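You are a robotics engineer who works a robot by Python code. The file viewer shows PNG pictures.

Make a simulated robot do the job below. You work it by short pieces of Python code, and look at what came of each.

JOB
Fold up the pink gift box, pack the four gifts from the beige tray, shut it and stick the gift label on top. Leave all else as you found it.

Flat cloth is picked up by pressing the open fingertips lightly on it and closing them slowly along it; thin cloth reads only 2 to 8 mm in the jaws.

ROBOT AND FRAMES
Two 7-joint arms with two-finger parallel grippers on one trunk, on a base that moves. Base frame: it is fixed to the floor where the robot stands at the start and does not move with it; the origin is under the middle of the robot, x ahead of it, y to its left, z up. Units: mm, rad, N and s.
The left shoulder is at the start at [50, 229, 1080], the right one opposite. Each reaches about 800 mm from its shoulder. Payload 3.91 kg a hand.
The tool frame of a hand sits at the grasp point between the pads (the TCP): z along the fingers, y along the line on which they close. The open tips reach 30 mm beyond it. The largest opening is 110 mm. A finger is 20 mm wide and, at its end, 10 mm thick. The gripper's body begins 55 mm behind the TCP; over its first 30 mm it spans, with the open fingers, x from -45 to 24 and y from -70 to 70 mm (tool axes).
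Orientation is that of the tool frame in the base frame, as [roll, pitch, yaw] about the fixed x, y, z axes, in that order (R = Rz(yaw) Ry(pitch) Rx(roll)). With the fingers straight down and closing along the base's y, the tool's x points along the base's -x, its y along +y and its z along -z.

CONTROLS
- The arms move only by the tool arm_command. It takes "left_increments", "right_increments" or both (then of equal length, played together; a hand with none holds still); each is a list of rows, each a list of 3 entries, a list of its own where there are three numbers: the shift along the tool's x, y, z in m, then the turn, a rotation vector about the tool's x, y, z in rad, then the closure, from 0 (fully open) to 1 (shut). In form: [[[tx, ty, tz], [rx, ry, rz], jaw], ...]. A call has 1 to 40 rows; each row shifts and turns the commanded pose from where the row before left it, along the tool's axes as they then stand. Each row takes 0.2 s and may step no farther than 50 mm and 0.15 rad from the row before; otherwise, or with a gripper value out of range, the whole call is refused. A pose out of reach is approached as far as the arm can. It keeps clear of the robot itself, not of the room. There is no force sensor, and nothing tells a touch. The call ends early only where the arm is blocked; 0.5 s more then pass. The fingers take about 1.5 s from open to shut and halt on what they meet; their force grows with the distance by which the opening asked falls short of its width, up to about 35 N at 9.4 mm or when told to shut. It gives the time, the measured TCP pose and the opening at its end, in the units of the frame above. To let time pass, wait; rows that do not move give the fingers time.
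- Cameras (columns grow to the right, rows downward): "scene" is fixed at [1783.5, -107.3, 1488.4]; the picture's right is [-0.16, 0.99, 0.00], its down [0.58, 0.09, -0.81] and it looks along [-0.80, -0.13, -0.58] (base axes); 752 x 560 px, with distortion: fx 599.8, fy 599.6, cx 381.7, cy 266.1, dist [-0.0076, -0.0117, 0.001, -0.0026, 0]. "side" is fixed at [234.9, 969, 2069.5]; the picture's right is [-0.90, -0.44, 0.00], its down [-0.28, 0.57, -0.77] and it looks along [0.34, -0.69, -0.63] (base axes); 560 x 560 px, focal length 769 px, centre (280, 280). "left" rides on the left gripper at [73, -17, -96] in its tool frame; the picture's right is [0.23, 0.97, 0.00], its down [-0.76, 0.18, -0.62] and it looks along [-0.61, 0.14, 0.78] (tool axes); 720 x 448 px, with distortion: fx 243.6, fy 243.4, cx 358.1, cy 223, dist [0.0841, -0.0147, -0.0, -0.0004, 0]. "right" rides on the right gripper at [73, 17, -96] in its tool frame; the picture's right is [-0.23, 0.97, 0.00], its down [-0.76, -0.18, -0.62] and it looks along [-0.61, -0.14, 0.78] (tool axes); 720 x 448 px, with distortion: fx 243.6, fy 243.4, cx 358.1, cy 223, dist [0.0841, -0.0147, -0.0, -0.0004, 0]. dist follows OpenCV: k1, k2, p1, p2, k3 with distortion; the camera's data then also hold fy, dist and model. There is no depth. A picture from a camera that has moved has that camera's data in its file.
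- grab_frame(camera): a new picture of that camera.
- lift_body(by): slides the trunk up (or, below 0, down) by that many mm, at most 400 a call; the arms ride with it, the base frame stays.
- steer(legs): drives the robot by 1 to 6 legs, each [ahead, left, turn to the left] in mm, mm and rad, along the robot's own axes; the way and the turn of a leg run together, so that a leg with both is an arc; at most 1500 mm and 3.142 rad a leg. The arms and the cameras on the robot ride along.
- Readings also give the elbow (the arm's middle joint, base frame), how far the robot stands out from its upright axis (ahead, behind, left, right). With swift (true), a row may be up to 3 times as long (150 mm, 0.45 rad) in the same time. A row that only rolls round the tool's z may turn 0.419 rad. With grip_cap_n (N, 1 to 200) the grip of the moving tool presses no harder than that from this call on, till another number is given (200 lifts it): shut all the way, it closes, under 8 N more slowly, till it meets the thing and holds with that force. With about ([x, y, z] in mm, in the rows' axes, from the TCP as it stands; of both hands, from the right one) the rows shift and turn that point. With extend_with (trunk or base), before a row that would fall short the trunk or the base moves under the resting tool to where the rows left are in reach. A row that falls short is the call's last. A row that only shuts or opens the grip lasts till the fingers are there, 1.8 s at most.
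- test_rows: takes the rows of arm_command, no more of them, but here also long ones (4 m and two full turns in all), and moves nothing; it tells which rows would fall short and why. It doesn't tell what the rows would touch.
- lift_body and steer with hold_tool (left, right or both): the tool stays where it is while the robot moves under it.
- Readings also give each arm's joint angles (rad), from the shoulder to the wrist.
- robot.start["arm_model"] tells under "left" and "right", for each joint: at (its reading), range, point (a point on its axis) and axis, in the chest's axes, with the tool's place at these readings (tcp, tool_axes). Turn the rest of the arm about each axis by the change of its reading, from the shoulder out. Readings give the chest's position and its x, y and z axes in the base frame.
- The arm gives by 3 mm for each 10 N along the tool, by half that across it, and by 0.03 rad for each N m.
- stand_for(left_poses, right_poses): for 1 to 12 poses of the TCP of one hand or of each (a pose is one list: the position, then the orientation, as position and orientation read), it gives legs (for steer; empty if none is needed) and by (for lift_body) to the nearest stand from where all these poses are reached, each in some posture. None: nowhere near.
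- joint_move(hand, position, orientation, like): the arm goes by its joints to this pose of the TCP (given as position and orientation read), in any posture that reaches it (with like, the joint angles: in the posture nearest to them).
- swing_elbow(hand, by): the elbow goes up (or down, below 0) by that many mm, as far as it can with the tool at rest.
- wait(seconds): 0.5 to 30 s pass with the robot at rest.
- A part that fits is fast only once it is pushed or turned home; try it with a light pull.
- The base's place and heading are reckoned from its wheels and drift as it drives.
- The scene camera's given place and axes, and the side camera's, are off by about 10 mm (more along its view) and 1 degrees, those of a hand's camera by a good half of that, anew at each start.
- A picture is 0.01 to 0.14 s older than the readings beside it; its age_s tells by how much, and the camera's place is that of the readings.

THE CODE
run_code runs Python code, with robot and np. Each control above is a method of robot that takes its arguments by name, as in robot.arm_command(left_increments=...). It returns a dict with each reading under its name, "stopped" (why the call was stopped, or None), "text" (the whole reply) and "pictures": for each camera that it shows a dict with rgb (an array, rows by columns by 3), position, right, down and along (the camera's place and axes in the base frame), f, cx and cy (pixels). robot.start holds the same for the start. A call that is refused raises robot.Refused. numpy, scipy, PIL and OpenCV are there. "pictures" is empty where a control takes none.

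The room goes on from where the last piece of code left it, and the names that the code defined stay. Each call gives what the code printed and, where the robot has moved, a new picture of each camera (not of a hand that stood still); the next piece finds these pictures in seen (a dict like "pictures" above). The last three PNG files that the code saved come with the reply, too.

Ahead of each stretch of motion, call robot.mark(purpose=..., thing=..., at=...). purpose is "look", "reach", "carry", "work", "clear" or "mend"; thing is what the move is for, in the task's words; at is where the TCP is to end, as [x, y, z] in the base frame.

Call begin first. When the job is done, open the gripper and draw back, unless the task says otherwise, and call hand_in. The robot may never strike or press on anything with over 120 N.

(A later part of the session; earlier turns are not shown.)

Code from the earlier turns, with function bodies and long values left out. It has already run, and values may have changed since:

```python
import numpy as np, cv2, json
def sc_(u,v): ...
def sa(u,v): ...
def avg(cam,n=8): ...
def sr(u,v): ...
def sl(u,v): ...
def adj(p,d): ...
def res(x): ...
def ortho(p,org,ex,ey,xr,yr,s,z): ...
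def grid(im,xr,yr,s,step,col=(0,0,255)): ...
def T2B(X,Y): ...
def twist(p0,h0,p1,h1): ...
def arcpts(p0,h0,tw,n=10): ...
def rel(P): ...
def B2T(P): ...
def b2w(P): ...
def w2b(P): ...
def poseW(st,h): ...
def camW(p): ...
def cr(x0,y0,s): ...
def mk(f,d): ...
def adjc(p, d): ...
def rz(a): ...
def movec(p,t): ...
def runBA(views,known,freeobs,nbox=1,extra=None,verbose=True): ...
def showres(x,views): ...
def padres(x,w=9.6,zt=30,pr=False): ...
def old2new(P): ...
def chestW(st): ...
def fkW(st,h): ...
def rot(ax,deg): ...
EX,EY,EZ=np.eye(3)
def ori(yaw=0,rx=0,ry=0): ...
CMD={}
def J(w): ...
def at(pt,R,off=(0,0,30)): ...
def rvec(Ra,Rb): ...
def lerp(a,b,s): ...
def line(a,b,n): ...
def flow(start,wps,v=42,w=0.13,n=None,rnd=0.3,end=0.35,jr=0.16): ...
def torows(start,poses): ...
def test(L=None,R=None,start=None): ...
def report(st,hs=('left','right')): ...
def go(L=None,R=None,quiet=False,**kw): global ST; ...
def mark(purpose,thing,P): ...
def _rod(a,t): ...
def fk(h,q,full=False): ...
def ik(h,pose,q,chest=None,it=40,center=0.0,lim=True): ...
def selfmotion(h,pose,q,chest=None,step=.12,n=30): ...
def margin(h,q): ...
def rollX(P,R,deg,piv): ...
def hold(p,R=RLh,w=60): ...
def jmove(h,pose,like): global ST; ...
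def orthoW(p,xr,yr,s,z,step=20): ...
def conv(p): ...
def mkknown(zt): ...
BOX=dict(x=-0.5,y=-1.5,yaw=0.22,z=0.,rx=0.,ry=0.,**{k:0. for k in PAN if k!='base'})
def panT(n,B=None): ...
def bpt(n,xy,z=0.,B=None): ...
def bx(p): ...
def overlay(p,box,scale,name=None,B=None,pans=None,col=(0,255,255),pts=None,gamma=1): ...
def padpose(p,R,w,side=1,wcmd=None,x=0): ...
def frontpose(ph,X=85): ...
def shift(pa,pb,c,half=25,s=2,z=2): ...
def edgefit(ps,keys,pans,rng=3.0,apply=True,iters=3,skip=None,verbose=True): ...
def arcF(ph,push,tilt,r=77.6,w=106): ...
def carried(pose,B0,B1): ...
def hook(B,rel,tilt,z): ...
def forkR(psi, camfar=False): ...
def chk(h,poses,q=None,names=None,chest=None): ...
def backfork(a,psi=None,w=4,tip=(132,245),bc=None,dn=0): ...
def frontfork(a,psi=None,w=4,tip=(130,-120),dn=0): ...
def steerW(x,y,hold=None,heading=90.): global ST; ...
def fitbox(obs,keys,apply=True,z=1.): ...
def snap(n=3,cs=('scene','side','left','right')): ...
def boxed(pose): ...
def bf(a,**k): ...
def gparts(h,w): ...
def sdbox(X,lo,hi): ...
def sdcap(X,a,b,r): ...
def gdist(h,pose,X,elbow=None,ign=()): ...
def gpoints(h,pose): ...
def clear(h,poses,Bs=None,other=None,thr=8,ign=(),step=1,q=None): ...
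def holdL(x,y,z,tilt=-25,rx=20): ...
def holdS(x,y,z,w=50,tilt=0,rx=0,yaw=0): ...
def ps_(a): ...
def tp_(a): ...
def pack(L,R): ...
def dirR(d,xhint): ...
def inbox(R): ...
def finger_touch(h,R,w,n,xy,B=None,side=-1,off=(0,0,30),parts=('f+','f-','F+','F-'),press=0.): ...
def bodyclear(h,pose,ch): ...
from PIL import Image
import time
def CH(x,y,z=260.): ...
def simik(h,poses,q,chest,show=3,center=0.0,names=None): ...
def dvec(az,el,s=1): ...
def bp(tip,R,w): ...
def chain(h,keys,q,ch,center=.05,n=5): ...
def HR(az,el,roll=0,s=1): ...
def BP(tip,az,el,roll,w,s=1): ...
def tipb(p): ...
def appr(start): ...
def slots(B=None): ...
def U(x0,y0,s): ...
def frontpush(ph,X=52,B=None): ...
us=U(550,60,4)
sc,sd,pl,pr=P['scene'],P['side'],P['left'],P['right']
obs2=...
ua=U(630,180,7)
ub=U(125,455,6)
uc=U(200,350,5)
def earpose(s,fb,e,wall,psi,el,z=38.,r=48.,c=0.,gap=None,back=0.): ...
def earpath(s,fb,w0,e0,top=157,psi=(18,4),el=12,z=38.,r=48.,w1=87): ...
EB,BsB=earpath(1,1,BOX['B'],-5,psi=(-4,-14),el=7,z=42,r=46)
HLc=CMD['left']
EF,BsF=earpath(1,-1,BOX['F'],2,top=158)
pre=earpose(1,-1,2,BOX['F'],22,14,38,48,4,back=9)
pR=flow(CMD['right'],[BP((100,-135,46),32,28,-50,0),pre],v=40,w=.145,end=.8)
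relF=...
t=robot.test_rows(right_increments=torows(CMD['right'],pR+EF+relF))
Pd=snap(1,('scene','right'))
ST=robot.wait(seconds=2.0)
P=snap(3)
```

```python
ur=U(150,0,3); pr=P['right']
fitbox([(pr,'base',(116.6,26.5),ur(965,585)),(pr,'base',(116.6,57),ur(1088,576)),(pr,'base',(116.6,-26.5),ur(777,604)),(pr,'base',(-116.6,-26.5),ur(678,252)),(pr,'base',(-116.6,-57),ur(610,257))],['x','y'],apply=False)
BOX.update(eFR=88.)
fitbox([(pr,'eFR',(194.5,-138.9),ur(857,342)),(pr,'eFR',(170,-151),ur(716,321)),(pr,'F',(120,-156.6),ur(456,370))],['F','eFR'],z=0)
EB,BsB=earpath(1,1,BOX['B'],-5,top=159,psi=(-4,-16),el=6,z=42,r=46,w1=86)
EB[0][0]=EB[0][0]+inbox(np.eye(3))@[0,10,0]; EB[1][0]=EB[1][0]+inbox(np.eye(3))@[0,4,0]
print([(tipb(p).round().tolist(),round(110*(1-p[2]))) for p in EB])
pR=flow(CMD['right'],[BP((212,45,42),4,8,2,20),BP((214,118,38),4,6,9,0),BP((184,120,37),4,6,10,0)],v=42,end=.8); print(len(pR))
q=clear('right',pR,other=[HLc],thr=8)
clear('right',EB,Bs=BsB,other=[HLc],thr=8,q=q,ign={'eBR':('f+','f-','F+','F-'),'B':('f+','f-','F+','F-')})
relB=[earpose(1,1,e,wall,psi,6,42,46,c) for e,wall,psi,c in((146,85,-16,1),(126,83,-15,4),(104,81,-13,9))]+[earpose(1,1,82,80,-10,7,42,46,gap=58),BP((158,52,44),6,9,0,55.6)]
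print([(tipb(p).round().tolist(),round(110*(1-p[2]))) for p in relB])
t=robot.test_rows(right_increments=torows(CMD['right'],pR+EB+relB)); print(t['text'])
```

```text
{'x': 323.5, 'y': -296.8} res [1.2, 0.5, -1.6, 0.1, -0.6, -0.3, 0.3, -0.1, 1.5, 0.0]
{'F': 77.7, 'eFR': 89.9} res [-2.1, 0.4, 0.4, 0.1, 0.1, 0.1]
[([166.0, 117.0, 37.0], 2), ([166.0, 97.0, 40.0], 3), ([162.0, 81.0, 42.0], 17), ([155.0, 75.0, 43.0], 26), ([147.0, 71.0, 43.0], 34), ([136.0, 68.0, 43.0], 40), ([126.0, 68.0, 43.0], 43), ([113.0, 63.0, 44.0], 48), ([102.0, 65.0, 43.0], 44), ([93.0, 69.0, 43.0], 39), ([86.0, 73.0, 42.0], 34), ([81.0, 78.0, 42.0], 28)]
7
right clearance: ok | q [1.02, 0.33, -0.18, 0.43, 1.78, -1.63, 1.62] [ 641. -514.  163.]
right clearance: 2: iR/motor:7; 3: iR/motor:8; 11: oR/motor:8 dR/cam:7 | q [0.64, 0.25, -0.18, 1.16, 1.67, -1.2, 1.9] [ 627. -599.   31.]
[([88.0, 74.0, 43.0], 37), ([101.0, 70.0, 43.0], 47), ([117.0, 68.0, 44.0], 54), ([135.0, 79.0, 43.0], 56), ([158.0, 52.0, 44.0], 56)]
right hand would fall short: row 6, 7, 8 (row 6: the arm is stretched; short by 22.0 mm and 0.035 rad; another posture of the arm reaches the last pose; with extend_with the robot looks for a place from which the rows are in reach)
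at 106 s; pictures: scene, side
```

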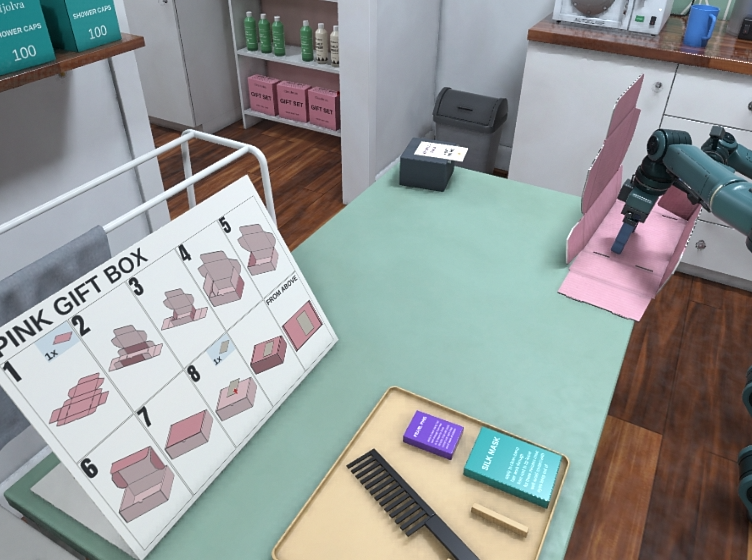

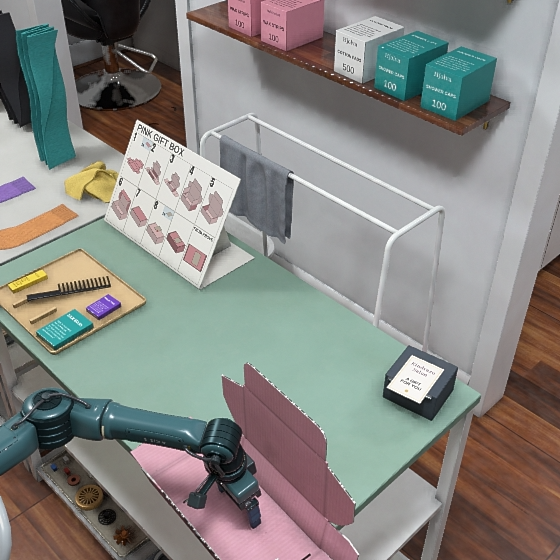

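```python
BOX.update(x=323.1,y=-298.3)
def earpathB(s,w0,e0,top=159,z=43.,r=46.,w1=86,psi=(-20,-16),el=(13,7)):
    es=[e0,e0+13,24,42,60,78,94,110,124,137,149,top]; Bs=[]; ps=[]
    for e in es:
        wall=np.interp(e,[0,40,125],[w0,w0+2,w1]); Bs.append({'B':wall,'eB'+'LR'[s>0]:e})
        ps.append(earpose(s,1,e,wall,np.interp(e,[20,90],psi),np.interp(e,[20,124],el),z,r,np.interp(e,[0,30,85,110,135],[0,7,8,3,-.5]),back=np.interp(e,[10,30],[7,0])))
    return ps,Bs
EB,BsB=earpathB(1,BOX['B'],-5)
print([(tipb(p).round().tolist(),round(110*(1-p[2]))) for p in EB])
pR=flow(CMD['right'],[BP((208,40,42),14,13,0,20),BP((210,122,38),24,14,9,0),BP((184,130,37),22,13,10,0)],v=42,end=.8); print(len(pR))
q=clear('right',pR,other=[HLc],thr=8)
clear('right',EB,Bs=BsB,other=[HLc],thr=8,q=q)
relB=[earpose(1,1,e,wall,psi,7,43,46,c) for e,wall,psi,c in((146,85,-16,1),(126,83,-15,4),(104,81,-13,9))]+[earpose(1,1,82,80,-10,8,43,46,gap=58),BP((160,55,45),6,10,0,55.6)]
t=robot.test_rows(right_increments=torows(CMD['right'],pR+EB+relB)); print(t['text'])
simik('right',pR+EB,ST['right_joint angles'],chestW(ST),2)
```

```text
[([167.0, 120.0, 36.0], 0), ([171.0, 104.0, 39.0], 0), ([167.0, 82.0, 43.0], 3), ([160.0, 72.0, 44.0], 14), ([152.0, 69.0, 45.0], 27), ([140.0, 67.0, 45.0], 37), ([128.0, 68.0, 44.0], 44), ([113.0, 63.0, 45.0], 48), ([102.0, 65.0, 44.0], 45), ([93.0, 69.0, 44.0], 39), ([86.0, 74.0, 43.0], 34), ([81.0, 78.0, 43.0], 28)]
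7
right clearance: ok | q [0.79, 0.37, -0.13, 0.89, 1.65, -1.28, 1.94] [ 662. -574.   71.]
right clearance: 0: eBR/F-:-1; 1: eBR/F-:1; 2: eBR/F-:-2; 3: eBR/f-:1; 4: eBR/f-:1; 5: eBR/f-:1; 6: eBR/f-:1; 7: B/f+:3 eBR/f-:1; 8: B/f+:1 eBR/f-:1; 9: B/f+:-0 eBR/f+:-0; 10: B/F+:-0 eBR/F+:-0; 11: B/F+:-0 eBR/F+:-0 dR/cam:4 | q [0.65, 0.25, -0.17, 1.16, 1.64, -1.21, 1.92] [ 625. -597.   32.]
every row is in reach
  0 [0.35, 0.47, -0.04, 1.57, 1.79, -1.44, 1.8] e 0 m 0.57 elb [ 693. -682.    8.] body 308
  2 [0.5, 0.48, -0.05, 1.33, 1.76, -1.43, 1.85] e 0 m 0.58 elb [ 697. -646.   29.] body 372
  4 [0.66, 0.45, -0.08, 1.1, 1.69, -1.34, 1.93] e 0 m 0.67 elb [ 686. -607.   52.] body 427
  6 [0.79, 0.37, -0.13, 0.89, 1.65, -1.28, 1.94] e 0 m 0.72 elb [ 662. -574.   71.] body 455
  8 [0.76, 0.39, -0.17, 1.02, 1.63, -1.33, 2.02] e 0 m 0.67 elb [ 668. -583.   65.] body 436
  10 [0.63, 0.41, -0.14, 1.21, 1.65, -1.31, 2.06] e 0 m 0.7 elb [ 673. -610.   42.] body 405
  12 [0.62, 0.36, -0.13, 1.22, 1.67, -1.3, 2.0] e 0 m 0.71 elb [ 661. -610.   35.] body 400
  14 [0.6, 0.32, -0.14, 1.24, 1.67, -1.26, 1.96] e 0 m 0.72 elb [ 646. -613.   27.] body 392
  16 [0.61, 0.27, -0.16, 1.21, 1.66, -1.23, 1.93] e 0 m 0.68 elb [ 634. -607.   27.] body 395
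  18 [0.65, 0.25, -0.17, 1.16, 1.64, -1.21, 1.92] e 0 m 0.65 elb [ 625. -597.   32.] body 401
at 106 s; pictures: scene, side
```

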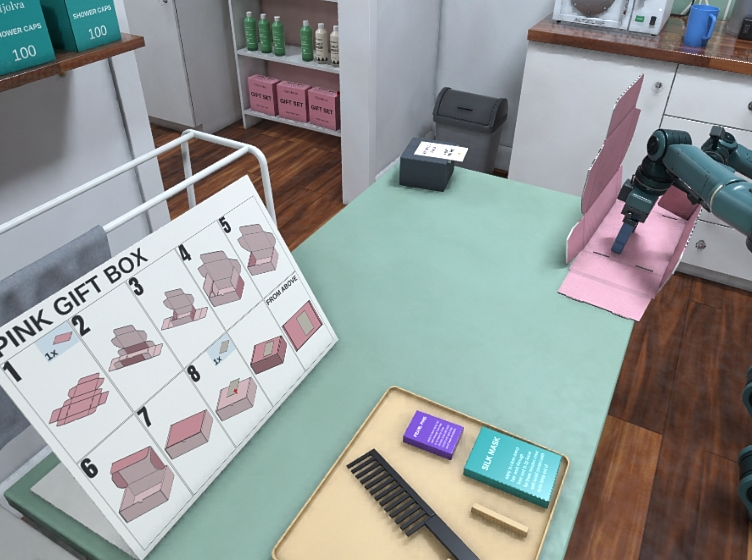

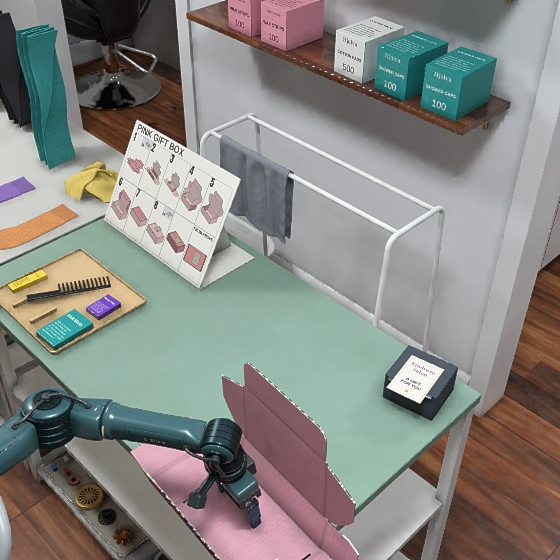

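```python
def earpathB(s,w0,e0,top=159,z=42.,r=46.,w1=86,psi=(-20,-16),el=(13,6)):
    es=[e0,e0+13,24,40,56,72,86,99,112,125,138,149,top]; Bs=[]; ps=[]
    for e in es:
        wall=np.interp(e,[0,40,125],[w0,w0+2,w1]); Bs.append({'B':wall,'eB'+'LR'[s>0]:e})
        ps.append(earpose(s,1,e,wall,np.interp(e,[20,90],psi),np.interp(e,[20,124],el),z,r,np.interp(e,[0,24,56,86,99,112,135],[0,12,16,13,6,3,-.5]),back=np.interp(e,[10,30],[7,0])))
    return ps,Bs
EB,BsB=earpathB(1,BOX['B'],-5)
print([(tipb(p).round().tolist(),round(110*(1-p[2]))) for p in EB])
clear('right',EB,Bs=BsB,other=[HLc],thr=8,q=q,ign={'eBR':('f+','f-','F+','F-'),'B':('f+','f-','F+','F-')})
relB=[earpose(1,1,e,wall,psi,6,42,46,c) for e,wall,psi,c in((146,85,-16,1),(126,83,-15,4),(104,81,-13,9))]+[earpose(1,1,82,80,-10,8,43,46,gap=58),BP((160,55,45),6,10,0,55.6)]
t=robot.test_rows(right_increments=torows(CMD['right'],pR+EB+relB)); assert 'every row is in reach' in t['text']
mark('work','pink gift box: fold the back right ear in',EB[-1][0])
go(None,pR+EB)
Pd=snap(1,('scene','right'))
ST=robot.wait(seconds=2.0); print(ST['time'])
go(None,relB)
P=snap(3)
overlay(Pd['right'],(150,0,600,330),3,'a.png',B=dict(BOX,B=86,eBR=159),pans=['B','eBR','base','eFR'])
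overlay(P['right'],(150,0,600,330),3,'b.png',B=dict(BOX,eBR=88),pans=['F','eFR','eBR','base','B'])
```

```text
[([167.0, 120.0, 35.0], 0), ([171.0, 104.0, 38.0], 2), ([168.0, 84.0, 42.0], 10), ([162.0, 76.0, 43.0], 19), ([155.0, 73.0, 43.0], 33), ([145.0, 70.0, 43.0], 41), ([134.0, 69.0, 43.0], 45), ([123.0, 68.0, 43.0], 43), ([111.0, 63.0, 43.0], 48), ([101.0, 66.0, 43.0], 44), ([92.0, 69.0, 43.0], 39), ([86.0, 74.0, 42.0], 33), ([81.0, 78.0, 42.0], 28)]
right clearance: 11: oR/motor:8; 12: oR/motor:8 dR/cam:7 | q [0.64, 0.24, -0.16, 1.15, 1.66, -1.21, 1.9] [ 623. -598.   31.]
NOTE [] {"right joints allow a turn about the tool's z of": [1.047, -4.887]}
right tcp [ 437.5 -237.5   47.9] err [-0.6 -1.1  1.3] fk-err [-0.1 -0.2  0.4] rot [ 0.3 -0.2  0.3] w 27.4 q [0.64, 0.23, -0.15, 1.15, 1.65, -1.22, 1.89] elb [ 622. -598.   27.]
t 110.6 chest [ 323.6 -845.   260.4] stopped None
112.6
NOTE [] {"right joints allow a turn about the tool's z of": [1.222, -4.712]}
right tcp [ 516.8 -262.2   51.6] err [ 1.  -1.4  0.7] fk-err [-0.1 -0.6 -0.2] rot [ 0.3 -0.1  0.1] w 55.3 q [0.71, 0.37, -0.12, 1.03, 1.75, -1.52, 1.74] elb [ 666. -590.   54.]
t 114.5 chest [ 323.5 -845.   260.4] stopped None
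at 114 s; pictures: scene, right, side, a.png, b.png
```

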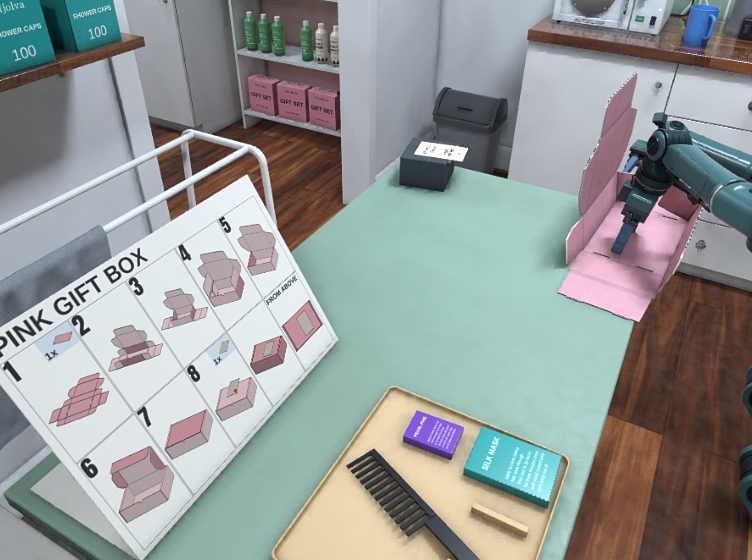

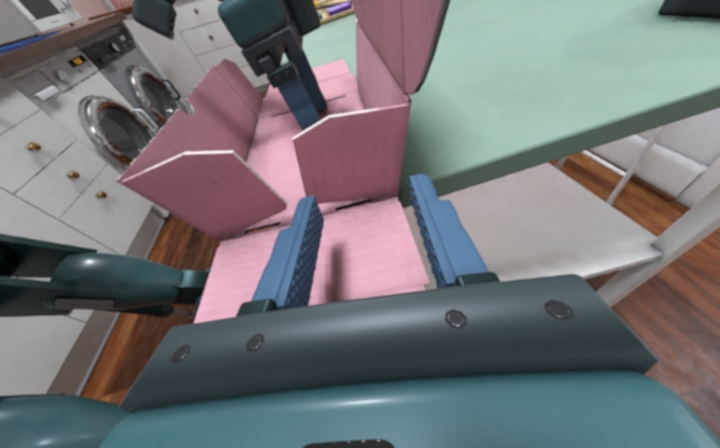

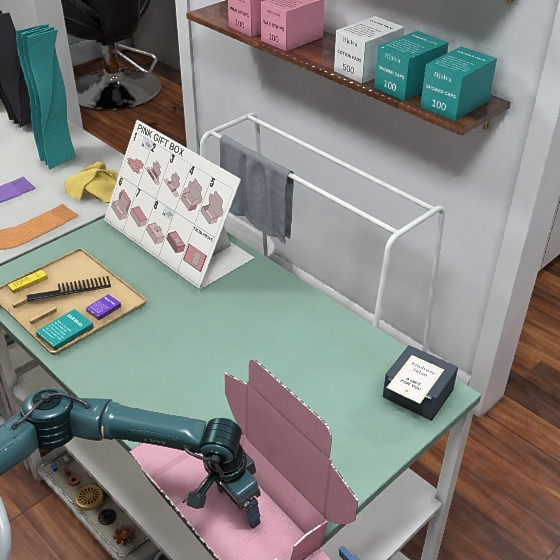

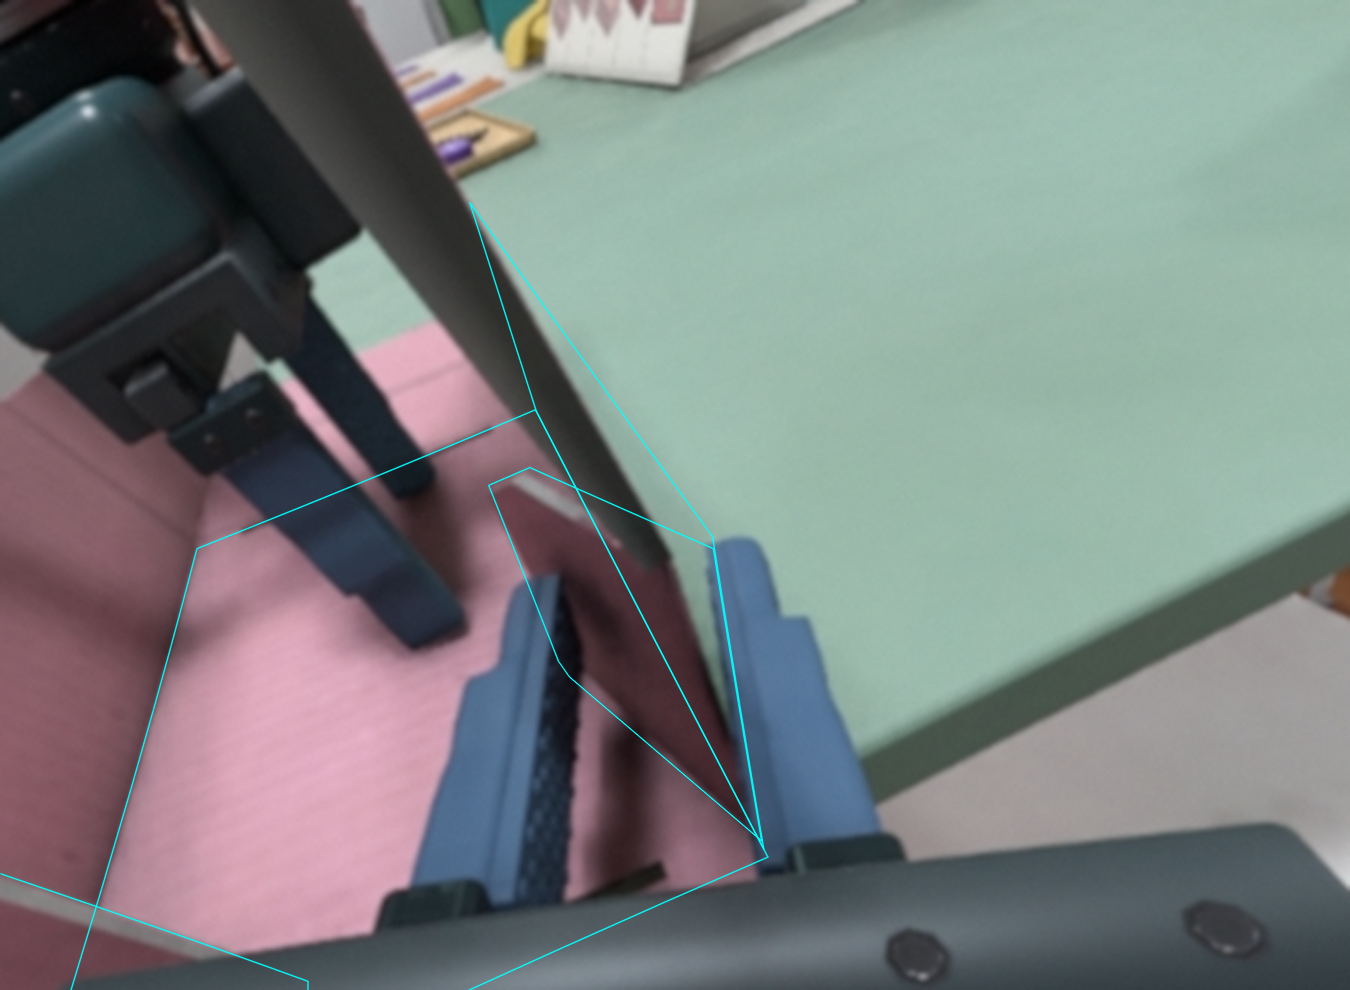

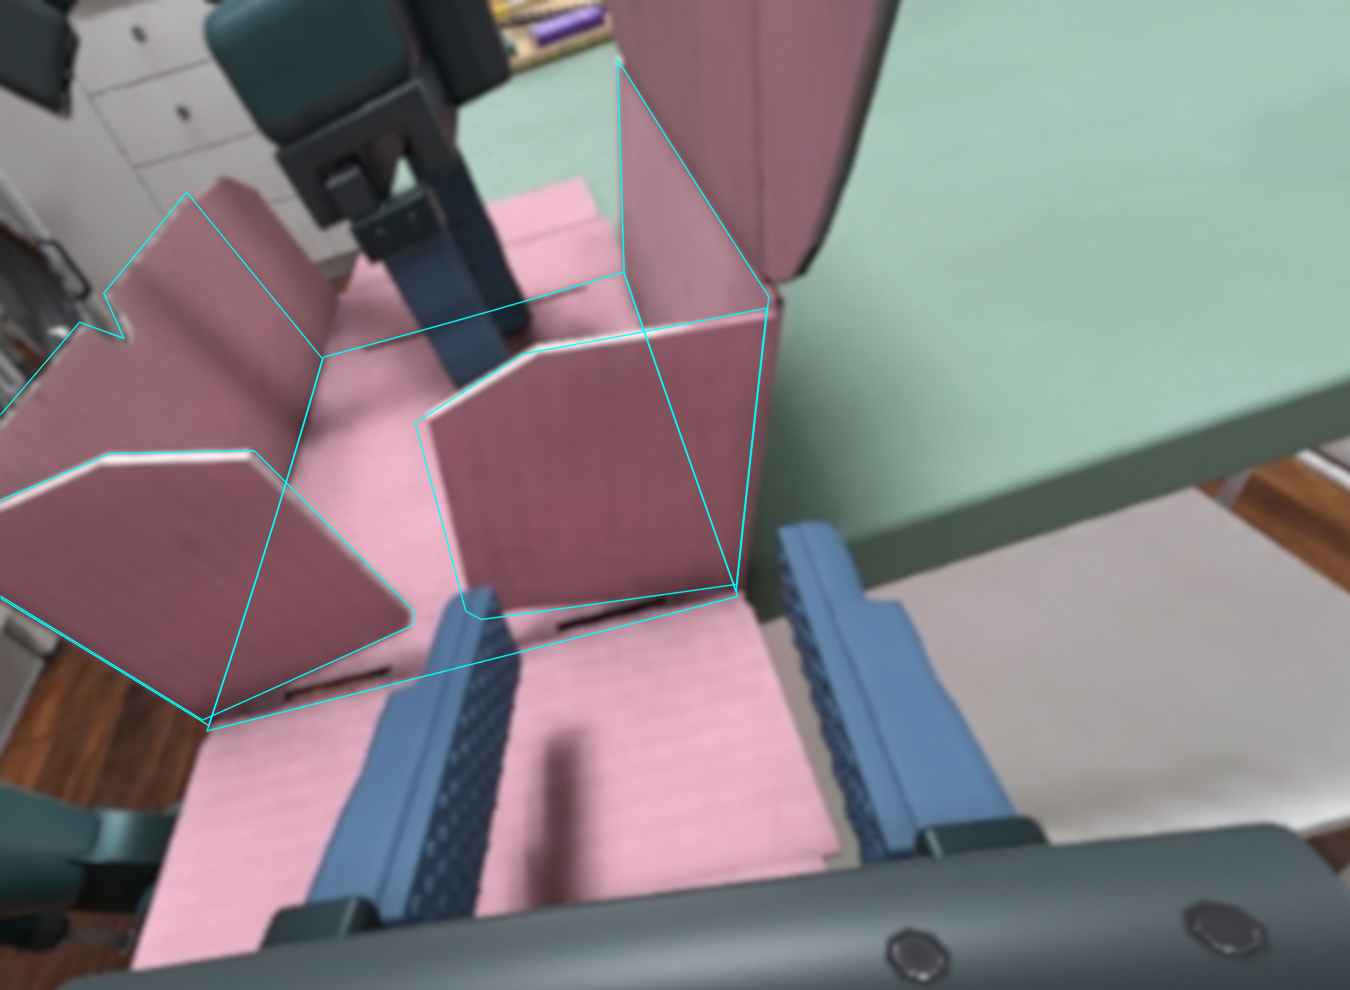

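```python
BOX.update(eBR=89.,B=79.,lid=9.)
from scipy.optimize import minimize
def u2(a): a=np.radians(a); return np.array([np.cos(a),np.sin(a)])
def chain2(th):
    c1=np.array([122.,0]); c2=c1+78*u2(th[0]); c3=c2+6.5*u2(th[0]+th[1]); return c1,c2,c3,c3+78.5*u2(sum(th))
def cpt(th,seg,s):
    c=chain2(th); a=sum(th[:seg+1]); return c[seg]+s*u2(a)
def sidepose(t1,b,r,s=None,el=None,w=None,gapo=0.):
    """2D hand (tip centre, el, pad gap) that touches the inner wall at r and, if s is given, the outer wall at s"""
    th=(t1,b/2,b/2); ph=t1+b; K=cpt(th,2,r)+1.1*u2(ph-90)
    if s is not None:
        O=cpt(th,0,s)+(1.1+gapo)*u2(t1-90); e=np.degrees(np.arctan2(-(K-O)[0],(K-O)[1]))
        for it in range(4):
            l=u2(90+e); pi=K-(9*l if ph<90+e else 0); e=np.degrees(np.arctan2(-(pi-O)[0],(pi-O)[1]))
        return np.r_[(pi+O)/2,e,np.linalg.norm(pi-O)]
    l=u2(90+el); pi=K-(10*l if ph<90+el else 0)
    if ph<el+12:
        F=cpt(th,2,78.5)+1.1*u2(ph-90); pi=pi-l*max(0,15-(F-pi)@l) if (F-pi)@u2(el)>22 else pi-l*max(0,10-(F-pi)@l)
    return np.r_[pi-l*w/2,el,w]
def fsd(Hn,X,side):
    C,e,g=Hn[:2],Hn[2],Hn[3]; Y=np.c_[(X-C)@u2(e),side*((X-C)@u2(90+e))-g/2]
    def sb(lo,hi,rr=1.):
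        c=(np.array(lo)+hi)/2; d=np.abs(Y-c)-(np.array(hi)-lo)/2+rr; return np.linalg.norm(np.maximum(d,0),axis=1)+np.minimum(d.max(1),0)-rr
    return np.minimum(sb((0,0),(30,10)),sb((24,0),(85,15)))
SEG=np.r_[np.zeros(79),np.ones(4),2*np.ones(80)].astype(int); SS=np.r_[np.linspace(0,78,79),np.linspace(1,6,4),np.linspace(0,78.5,80)]
def cpts(th):
    c=np.array(chain2(th)[:3]); D=np.array([u2(a) for a in np.cumsum(th)]); return c[SEG]+SS[:,None]*D[SEG]
def sim2(path,mu,k2,sub=5,show=False):
    th=np.zeros(3); k=np.array([1,k2,k2])*2.4*np.pi/180; kc=6.; con={1:None,-1:None}; Hp=path[0]; out=[]
    def toW(Hn,loc,side): return Hn[:2]+loc[0]*u2(Hn[2])+(loc[1]+side*Hn[3]/2)*u2(90+Hn[2])
    for a,b in zip(path[:-1],path[1:]):
        n=max(2,int(np.linalg.norm(b-a)/2.5))
        for j in range(n):
            Hn=a+(b-a)*(j+1)/n
            def E(t):
                X=cpts(t); e=.5*(k*t*t).sum()+20*max(0,t[0]-90.5)**2
                for sd_ in(1,-1):
                    e+=.5*kc*max(0,1.1-fsd(Hn,X,sd_).min())**2
                    if con[sd_]: i,loc,tg,N=con[sd_]; e+=mu*N*np.sqrt(((X[i]-toW(Hn,loc,sd_))@tg)**2+.01)
                return e
            th=minimize(E,th,method='Nelder-Mead',options=dict(xatol=.02,fatol=.002,initial_simplex=np.vstack([th,th+np.eye(3)*.6]))).x
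            X=cpts(th)
            for sd_ in(1,-1):
                d=fsd(Hn,X,sd_); i=d.argmin()
                if d[i]<1.1:
                    gr=np.array([fsd(Hn,X[i:i+1]+v,sd_)[0]-d[i] for v in np.eye(2)*.05]); gr/=np.linalg.norm(gr)+1e-9
                    con[sd_]=(i,np.array([(X[i]-Hn[:2])@u2(Hn[2]),(X[i]-Hn[:2])@u2(90+Hn[2])-sd_*Hn[3]/2]),np.array([-gr[1],gr[0]]),kc*(1.1-d[i]))
                else: con[sd_]=None
        out.append((th.copy(),{s_:(None if c is None else (int(SEG[c[0]]),round(SS[c[0]]),round(c[3],1))) for s_,c in con.items()},Hn))
    return out
SP=[sidepose(-2,-2,56,el=28,w=2.4),sidepose(5,4,55,el=27,w=4),sidepose(13,10,53,el=25,w=14),sidepose(22,18,51,el=22,w=26),sidepose(32,27,49,el=19,w=38),sidepose(42,38,48,el=16,w=48),sidepose(50,50,47,el=14,w=56),sidepose(54,62,47,el=13,w=58),
 sidepose(55,74,47,54),sidepose(62,77,47,52),sidepose(70,80,48,48),sidepose(78,84,49,43),sidepose(85,90,50,38),sidepose(89,100,51,34),sidepose(90,113,53,30),sidepose(90,127,55,26),sidepose(90,141,57,22),sidepose(90,155,59,20),sidepose(90,168,60,18),sidepose(90,178,60,18)]
for p in SP: print(p.round().tolist(),end=' ')
print()
t0=time.time()
for mu,k2 in ((.5,1),(.15,1),(1,1),(.4,.5),(.4,2)):
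    o=sim2(SP,mu,k2); print('mu',mu,'k2',k2,round(time.time()-t0))
    print('  ',' | '.join(f"{th[0]:.0f},{th[1]+th[2]:.0f} i{c[1][:2] if c[1] else '-'} o{c[-1][:2] if c[-1] else '-'}".replace(', ',':') for th,c,H in o[1::2]))
```

```text
[273.0, -28.0, 28.0, 2.0] [272.0, -7.0, 27.0, 4.0] [263.0, 19.0, 25.0, 14.0] [248.0, 43.0, 22.0, 26.0] [228.0, 60.0, 19.0, 38.0] [202.0, 72.0, 16.0, 48.0] [176.0, 76.0, 14.0, 56.0] [155.0, 84.0, 13.0, 58.0] [146.0, 76.0, 14.0, 66.0] [135.0, 76.0, 22.0, 66.0] [122.0, 75.0, 30.0, 69.0] [110.0, 70.0, 38.0, 71.0] [101.0, 63.0, 46.0, 72.0] [96.0, 55.0, 53.0, 69.0] [95.0, 46.0, 60.0, 64.0] [97.0, 37.0, 66.0, 56.0] [101.0, 29.0, 72.0, 46.0] [106.0, 23.0, 79.0, 34.0] [113.0, 19.0, 84.0, 21.0] [118.0, 18.0, 89.0, 11.0] 
mu 0.5 k2 1 6
   7,19 i(2:78) o- | 32,26 i(2:49) o- | 49,51 i(2:47) o- | 62,61 i(2:39) o- | 77,68 i(2:40) o- | 91,82 i(2:43) o- | 89,113 i(2:55) o(0:30) | 87,140 i(2:60) o(0:23) | 84,166 i(2:62) o(0:78)
mu 0.15 k2 1 12
   7,19 i(2:78) o- | 32,26 i(2:50) o- | 50,49 i(2:46) o- | 62,60 i(2:39) o- | 69,80 i(2:50) o(0:48) | 84,90 i(2:52) o(0:38) | 88,113 i(2:56) o(0:30) | 86,140 i(2:61) o(0:23) | 84,166 i(2:62) o(0:78)
mu 1 k2 1 18
   7,19 i(2:57) o- | 31,28 i(2:50) o- | 49,52 i(2:47) o- | 62,61 i(2:39) o- | 77,68 i(2:39) o- | 91,82 i(2:43) o- | 91,111 i(2:52) o- | 88,140 i(2:59) o(0:23) | 85,166 i(2:62) o(0:19)
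mu 0.4 k2 0.5 24
   6,20 i(2:57) o- | 25,42 i(2:54) o- | 39,70 i(2:51) o(0:78) | 54,74 i(2:48) o(0:54) | 69,80 i(2:50) o(0:48) | 83,91 i(2:52) o(0:38) | 87,113 i(2:57) o(0:30) | 86,140 i(2:61) o(0:23) | 84,166 i(2:62) o(0:20)
mu 0.4 k2 2 30
   7,18 i(2:78) o- | 37,14 i(2:47) o- | 60,24 i(2:38) o- | 74,30 i(2:28) o- | 91,34 i(2:26) o- | 91,82 i(2:43) o- | 90,111 i(2:53) o- | 86,139 i(2:61) o(0:23) | 84,165 i(2:62) o(0:20)
at 114 s; pictures: none, as the robot has not moved
```

```python
SB=[(-2,-2),(5,4),(13,10),(22,18),(32,27),(42,38),(50,50),(54,62),(55,74),(62,77),(70,80),(78,84),(85,90),(89,100),(90,113),(90,127),(90,141),(90,155),(90,168),(90,178)]
SP[13:]=[sidepose(89,100,51,35),sidepose(90,113,53,35),sidepose(90,127,55,34),sidepose(90,141,57,31),sidepose(90,155,59,26.5),sidepose(90,168,60,21),sidepose(90,178,60,19.5)]
SP[6][3]=58; SP[7][3]=63; SP[7][:2]-=2.5*u2(103); SP[6][:2]-=1*u2(104)
def S3(H,s=1,y=0.,az=0.):
    R=rot(EZ,-s*az)@HR(0,H[2],-90,s); return bp((s*H[0],y,H[1]),R,max(H[3]-2.4,0))
def sideB(s,t1,b): c='LR'[s>0]; return {'o'+c:t1,'s'+c:b/2,'i'+c:b/2}
SR=[S3(H) for H in SP]; BsR=[sideB(1,*tb_) for tb_ in SB]
print([(tipb(p).round().tolist(),round(H[2]),round(110*(1-p[2]))) for p,H in zip(SR,SP)])
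pR=flow(CMD['right'],[BP((235,30,56),4,18,-32,30),BP((316,5,22),1,24,-70,5),BP((308,0,-32),0,27,-88,0),S3(SP[0]+[0,-7,0,0])],v=44,w=.14,end=.7); print(len(pR))
q=clear('right',pR,Bs=[BsR[0]]*len(pR),other=[HLc],thr=8)
FG=('f+','f-','F+','F-')
clear('right',SR,Bs=BsR,other=[HLc],thr=8,q=q,ign={'oR':FG,'iR':FG,'sR':FG})
clear('left',[HLc]*len(SR),Bs=BsR,ign={'base':FG},thr=15,step=1)
t=robot.test_rows(right_increments=torows(CMD['right'],pack(None,pR+SR)[0]['right'])); print(t['text'],pack(None,pR+SR)[1])
simik('right',pR+SR,ST['right_joint angles'],chestW(ST),4)
o=sim2(SP,.5,1); print('  ',' | '.join(f"{th[0]:.0f},{th[1]+th[2]:.0f} i{c[1][:2] if c[1] else '-'} o{c[-1][:2] if c[-1] else '-'}".replace(', ',':') for th,c,H in o[9:]))
```

```text
[([273.0, 0.0, -28.0], 28, 0), ([272.0, -0.0, -7.0], 27, 2), ([263.0, 0.0, 19.0], 25, 12), ([248.0, 0.0, 43.0], 22, 24), ([228.0, -0.0, 60.0], 19, 36), ([202.0, 0.0, 72.0], 16, 46), ([176.0, -0.0, 75.0], 14, 56), ([156.0, 0.0, 82.0], 13, 61), ([146.0, 0.0, 76.0], 14, 64), ([135.0, 0.0, 76.0], 22, 64), ([122.0, -0.0, 75.0], 30, 66), ([110.0, -0.0, 70.0], 38, 69), ([101.0, 0.0, 63.0], 46, 70), ([96.0, 0.0, 55.0], 54, 66), ([95.0, -0.0, 48.0], 64, 59), ([97.0, -0.0, 41.0], 74, 51), ([101.0, 0.0, 34.0], 83, 42), ([106.0, -0.0, 26.0], 90, 31), ([113.0, -0.0, 21.0], 92, 19), ([118.0, 0.0, 19.0], 97, 8)]
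14
right clearance: 13: iR/F+:2 | q [0.63, 0.57, -0.12, 1.01, 1.62, -1.73, 0.02] [ 717. -625.   60.]
right clearance: 12: eFR/f-:6 eBR/f-:5; 13: eFR/f-:3 eBR/f-:2; 14: eFR/f-:2 eBR/f-:2; 15: eFR/f-:3 eBR/f-:1; 16: eFR/f-:3 eBR/f-:1; 17: eFR/f-:2 eBR/f-:1; 18: eFR/F-:2 eBR/F-:0; 19: eFR/F-:-1 eBR/F-:-1 | q [1.15, 0.25, -0.94, 1.3, 0.92, -2.01, 0.87] [ 612. -512.  147.]
left clearance: 0: table:-5; 1: table:-5; 2: table:-5; 3: table:-5; 4: table:-5; 5: table:-5; 6: table:-5; 7: table:-5; 8: table:-5; 9: table:-5; 10: table:-5; 11: table:-5; 12: table:-5; 13: table:-5; 14: table:-5; 15: table:-5; 16: table:-5; 17: table:-5; 18: table:-5; 19: table:-5 | q [1.45, 0.23, -1.53, 1.2, -1.79, 1.45, -2.26] [  44. -490.  224.]
every row is in reach 37
  0 [0.71, 0.39, -0.11, 1.03, 1.75, -1.54, 1.68] e 0 m 0.47 elb [ 669. -592.   56.] body 407
  4 [0.71, 0.52, -0.08, 1.08, 1.74, -1.68, 1.21] e 0 m 0.33 elb [ 706. -605.   69.] body 403
  8 [0.71, 0.61, -0.07, 0.98, 1.71, -1.81, 0.59] e 0 m 0.2 elb [ 730. -614.   81.] body 399
  12 [0.66, 0.6, -0.11, 0.92, 1.63, -1.78, -0.02] e 0 m 0.23 elb [ 726. -622.   70.] body 379
  16 [0.64, 0.58, -0.08, 1.12, 1.68, -1.76, 0.16] e 0 m 0.25 elb [ 720. -623.   64.] body 363
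  20 [0.62, 0.43, -0.05, 1.29, 1.74, -1.66, 0.34] e 0 m 0.35 elb [ 682. -614.   43.] body 338
  24 [0.72, 0.42, -0.24, 1.43, 1.53, -1.61, 0.54] e 0 m 0.39 elb [ 674. -592.   59.] body 316
  28 [0.98, 0.36, -0.61, 1.44, 1.18, -1.79, 0.8] e 0 m 0.22 elb [ 651. -542.  110.] body 292
  32 [1.13, 0.26, -0.89, 1.33, 0.96, -1.97, 0.86] e 0 m 0.03 elb [ 619. -516.  142.] body 288
  33 [1.15, 0.25, -0.94, 1.3, 0.92, -2.01, 0.87] e 0 m 0.0 elb [ 612. -512.  147.] body 289
   78,67 i(2:39) o- | 86,71 i(2:39) o- | 91,82 i(2:43) o- | 88,100 i(2:53) o(0:35) | 89,112 i(2:55) o(0:36) | 89,126 i(2:57) o(0:35) | 88,140 i(2:59) o(0:32) | 90,154 i(2:59) o(0:78) | 91,167 i(2:59) o(0:78) | 91,178 i(2:59) o(0:78)
at 114 s; pictures: scene, side
```

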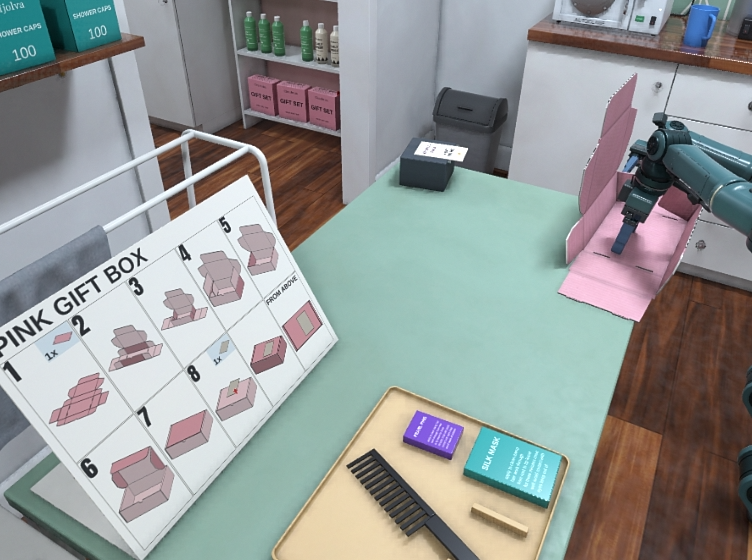

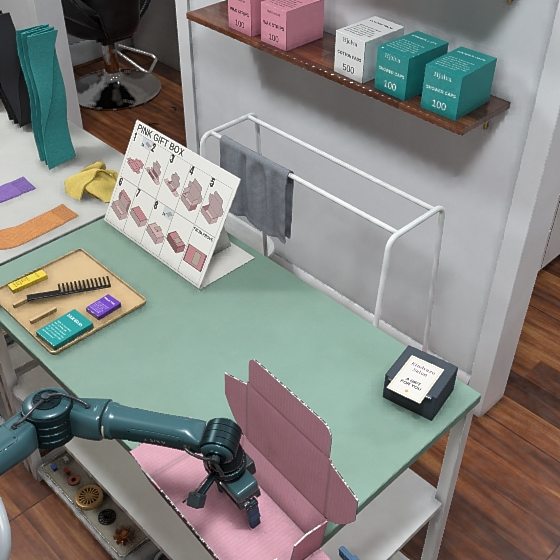

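```python
SP[16]=np.array([101.3,33.5,81.5,44.]); SP[17]=np.array([106.6,26.5,87,33.]); SP[18]=np.array([112.6,21.5,89.5,21.]); SP[19]=np.array([117.6,20,90,11.])
SR=[S3(H) for H in SP]
pR=flow(CMD['right'],[BP((235,30,56),4,18,-32,30),BP((316,5,22),1,24,-70,5),BP((308,0,-35),0,27,-88,0),S3(SP[0]+[0,-10,0,0])],v=44,w=.14,end=.7)
mark('work','pink gift box: fold the right side wall up and over the ears',SR[15][0])
go(None,pR+SR[:16])
P=snap(2)
Bm=dict(BOX,**BsR[15])
overlay(P['right'],(150,0,720,330),2.5,'a.png',B=Bm,pans=['oR','iR','base','F'])
overlay(P['scene'],(590,130,752,300),6,'b.png',B=Bm,pans=['oR','iR','F'])
overlay(P['side'],(220,460,400,560),6,'c.png',B=Bm,pans=['oR','iR','B'])
```

```text
NOTE [] {"right joints allow a turn about the tool's z of": [2.269, -3.84]}
right tcp [ 431.2 -308.8  101.7] err [ 2.9 -2.6 30.8] fk-err [ 2.4 -2.1 30.8] rot [1.3 3.5 0.6] w 52.2 q [1.11, 0.38, -0.74, 1.43, 1.22, -1.82, 0.86] elb [ 657. -525.  142.]
t 121.3 chest [ 324.2 -848.6  260.7] stopped None
at 121 s; pictures: scene, right, side, a.png, b.png, c.png
```

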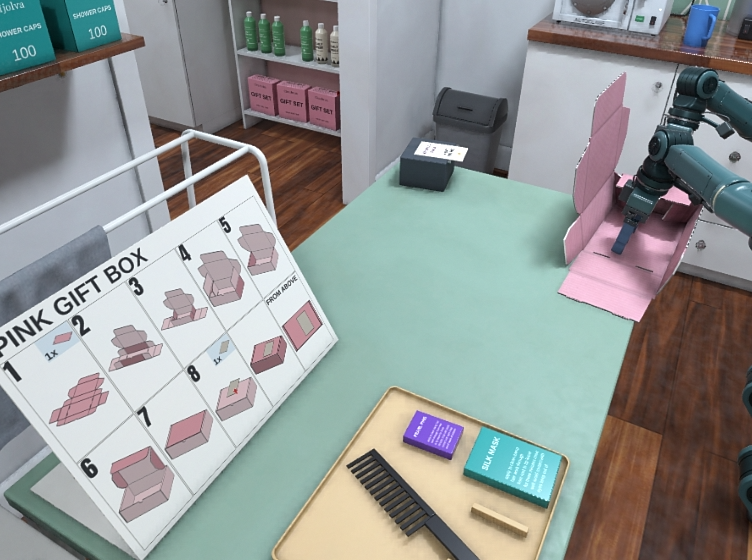

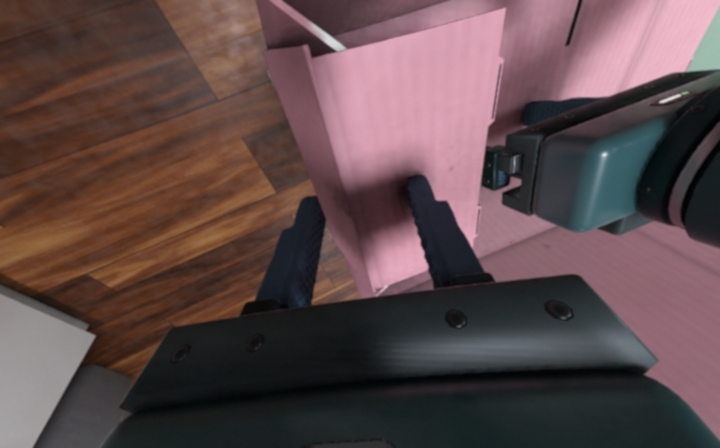

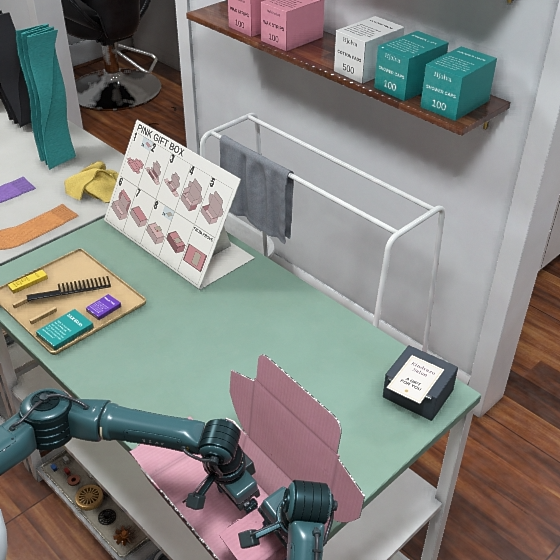

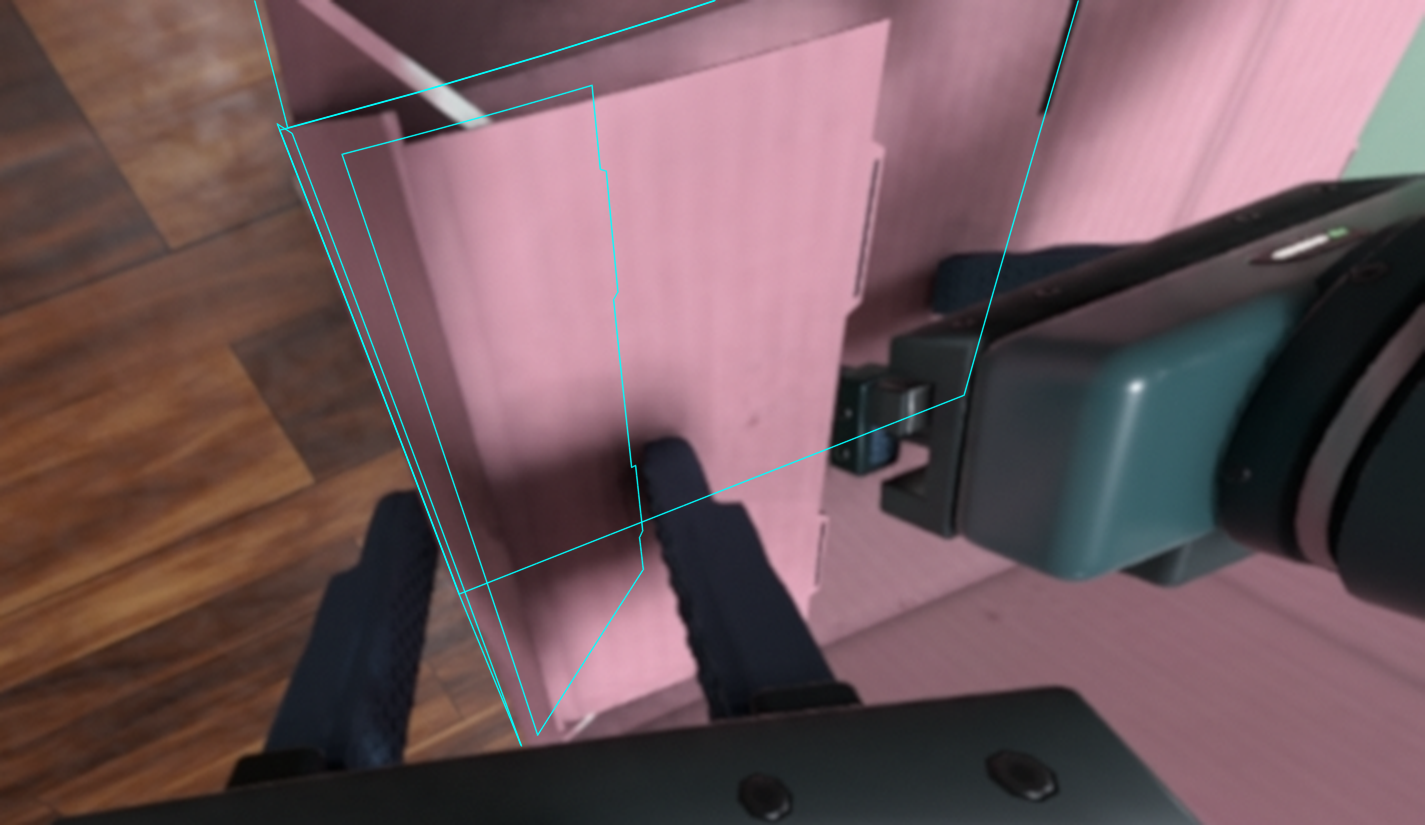

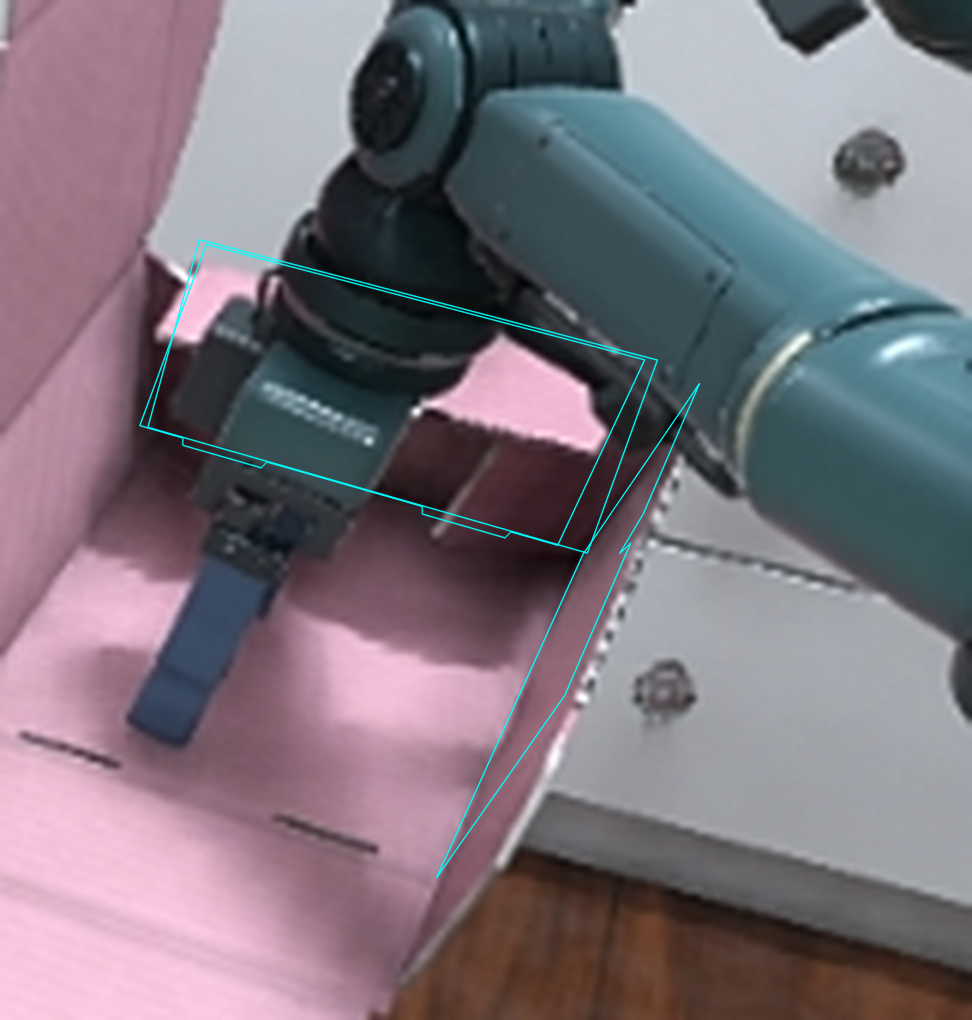

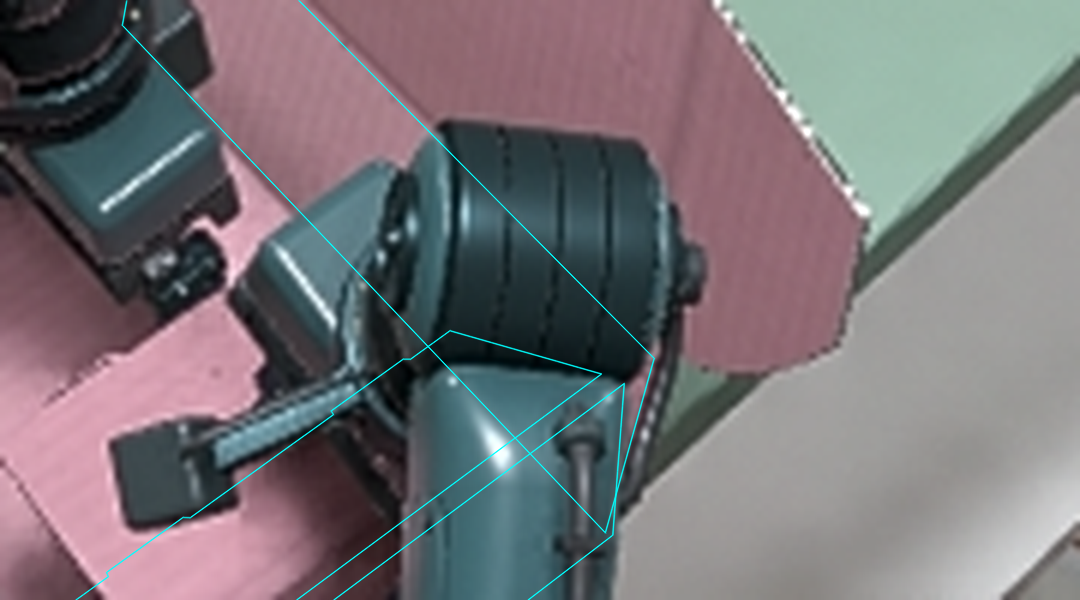

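```python
print(ST['text'])
report(ST)
Image.fromarray(P['left']['rgb']).resize((1440,896),Image.LANCZOS).save('a.png')
overlay(P['right'],(230,0,530,320),4,'b.png',pans=[],gamma=.7)
overlay(P['scene'],(590,140,720,260),9,'c.png',pans=[],gamma=.6)
```

```text
time: 121.3
left_position: [681.7, 228.7, 854.7]
left_orientation: [3.14, 0.153, 1.149]
left_grip_width: 89.6
left_joint angles: [1.457, 0.236, -1.527, 1.203, -1.794, 1.454, -2.255]
left_elbow: [976.5, 349.5, 1049.0]
right_position: [550.4, 304.9, 922.4]
right_orientation: [2.802, 0.018, 1.173]
right_grip_width: 52.2
right_joint angles: [1.107, 0.38, -0.744, 1.431, 1.218, -1.815, 0.86]
right_elbow: [407.6, 582.9, 962.5]
right joints allow a turn about the tool's z of: [2.269, -3.84]
trunk travel left (down, up): [-302.0, 201.0]
robot x, y, heading: [825.2, 776.6, -1.903]
stands out: [602.0, 295.0, 345.0, 405.0]
chest position: [827.9, 780.1, 1081.4]
chest axes: [[-0.3275, -0.9448, 0.0057], [0.9448, -0.3275, 0.0002], [0.0016, 0.0055, 1.0]]
left tcp [ 282.2 -279.6   34. ] err [-0.5 -0.9  8.9] fk-err [-2.5  0.2  7.6] rot [0.8 0.  0.3] w 89.6 q [1.46, 0.24, -1.53, 1.2, -1.79, 1.45, -2.26] elb [  43. -490.  228.]
right tcp [ 431.2 -308.8  101.7] err [ 2.9 -2.6 30.8] fk-err [ 2.4 -2.1 30.8] rot [1.3 3.5 0.6] w 52.2 q [1.11, 0.38, -0.74, 1.43, 1.22, -1.82, 0.86] elb [ 657. -525.  142.]
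t 121.3 chest [ 324.2 -848.6  260.7] stopped None
at 121 s; pictures: a.png, b.png, c.png
```

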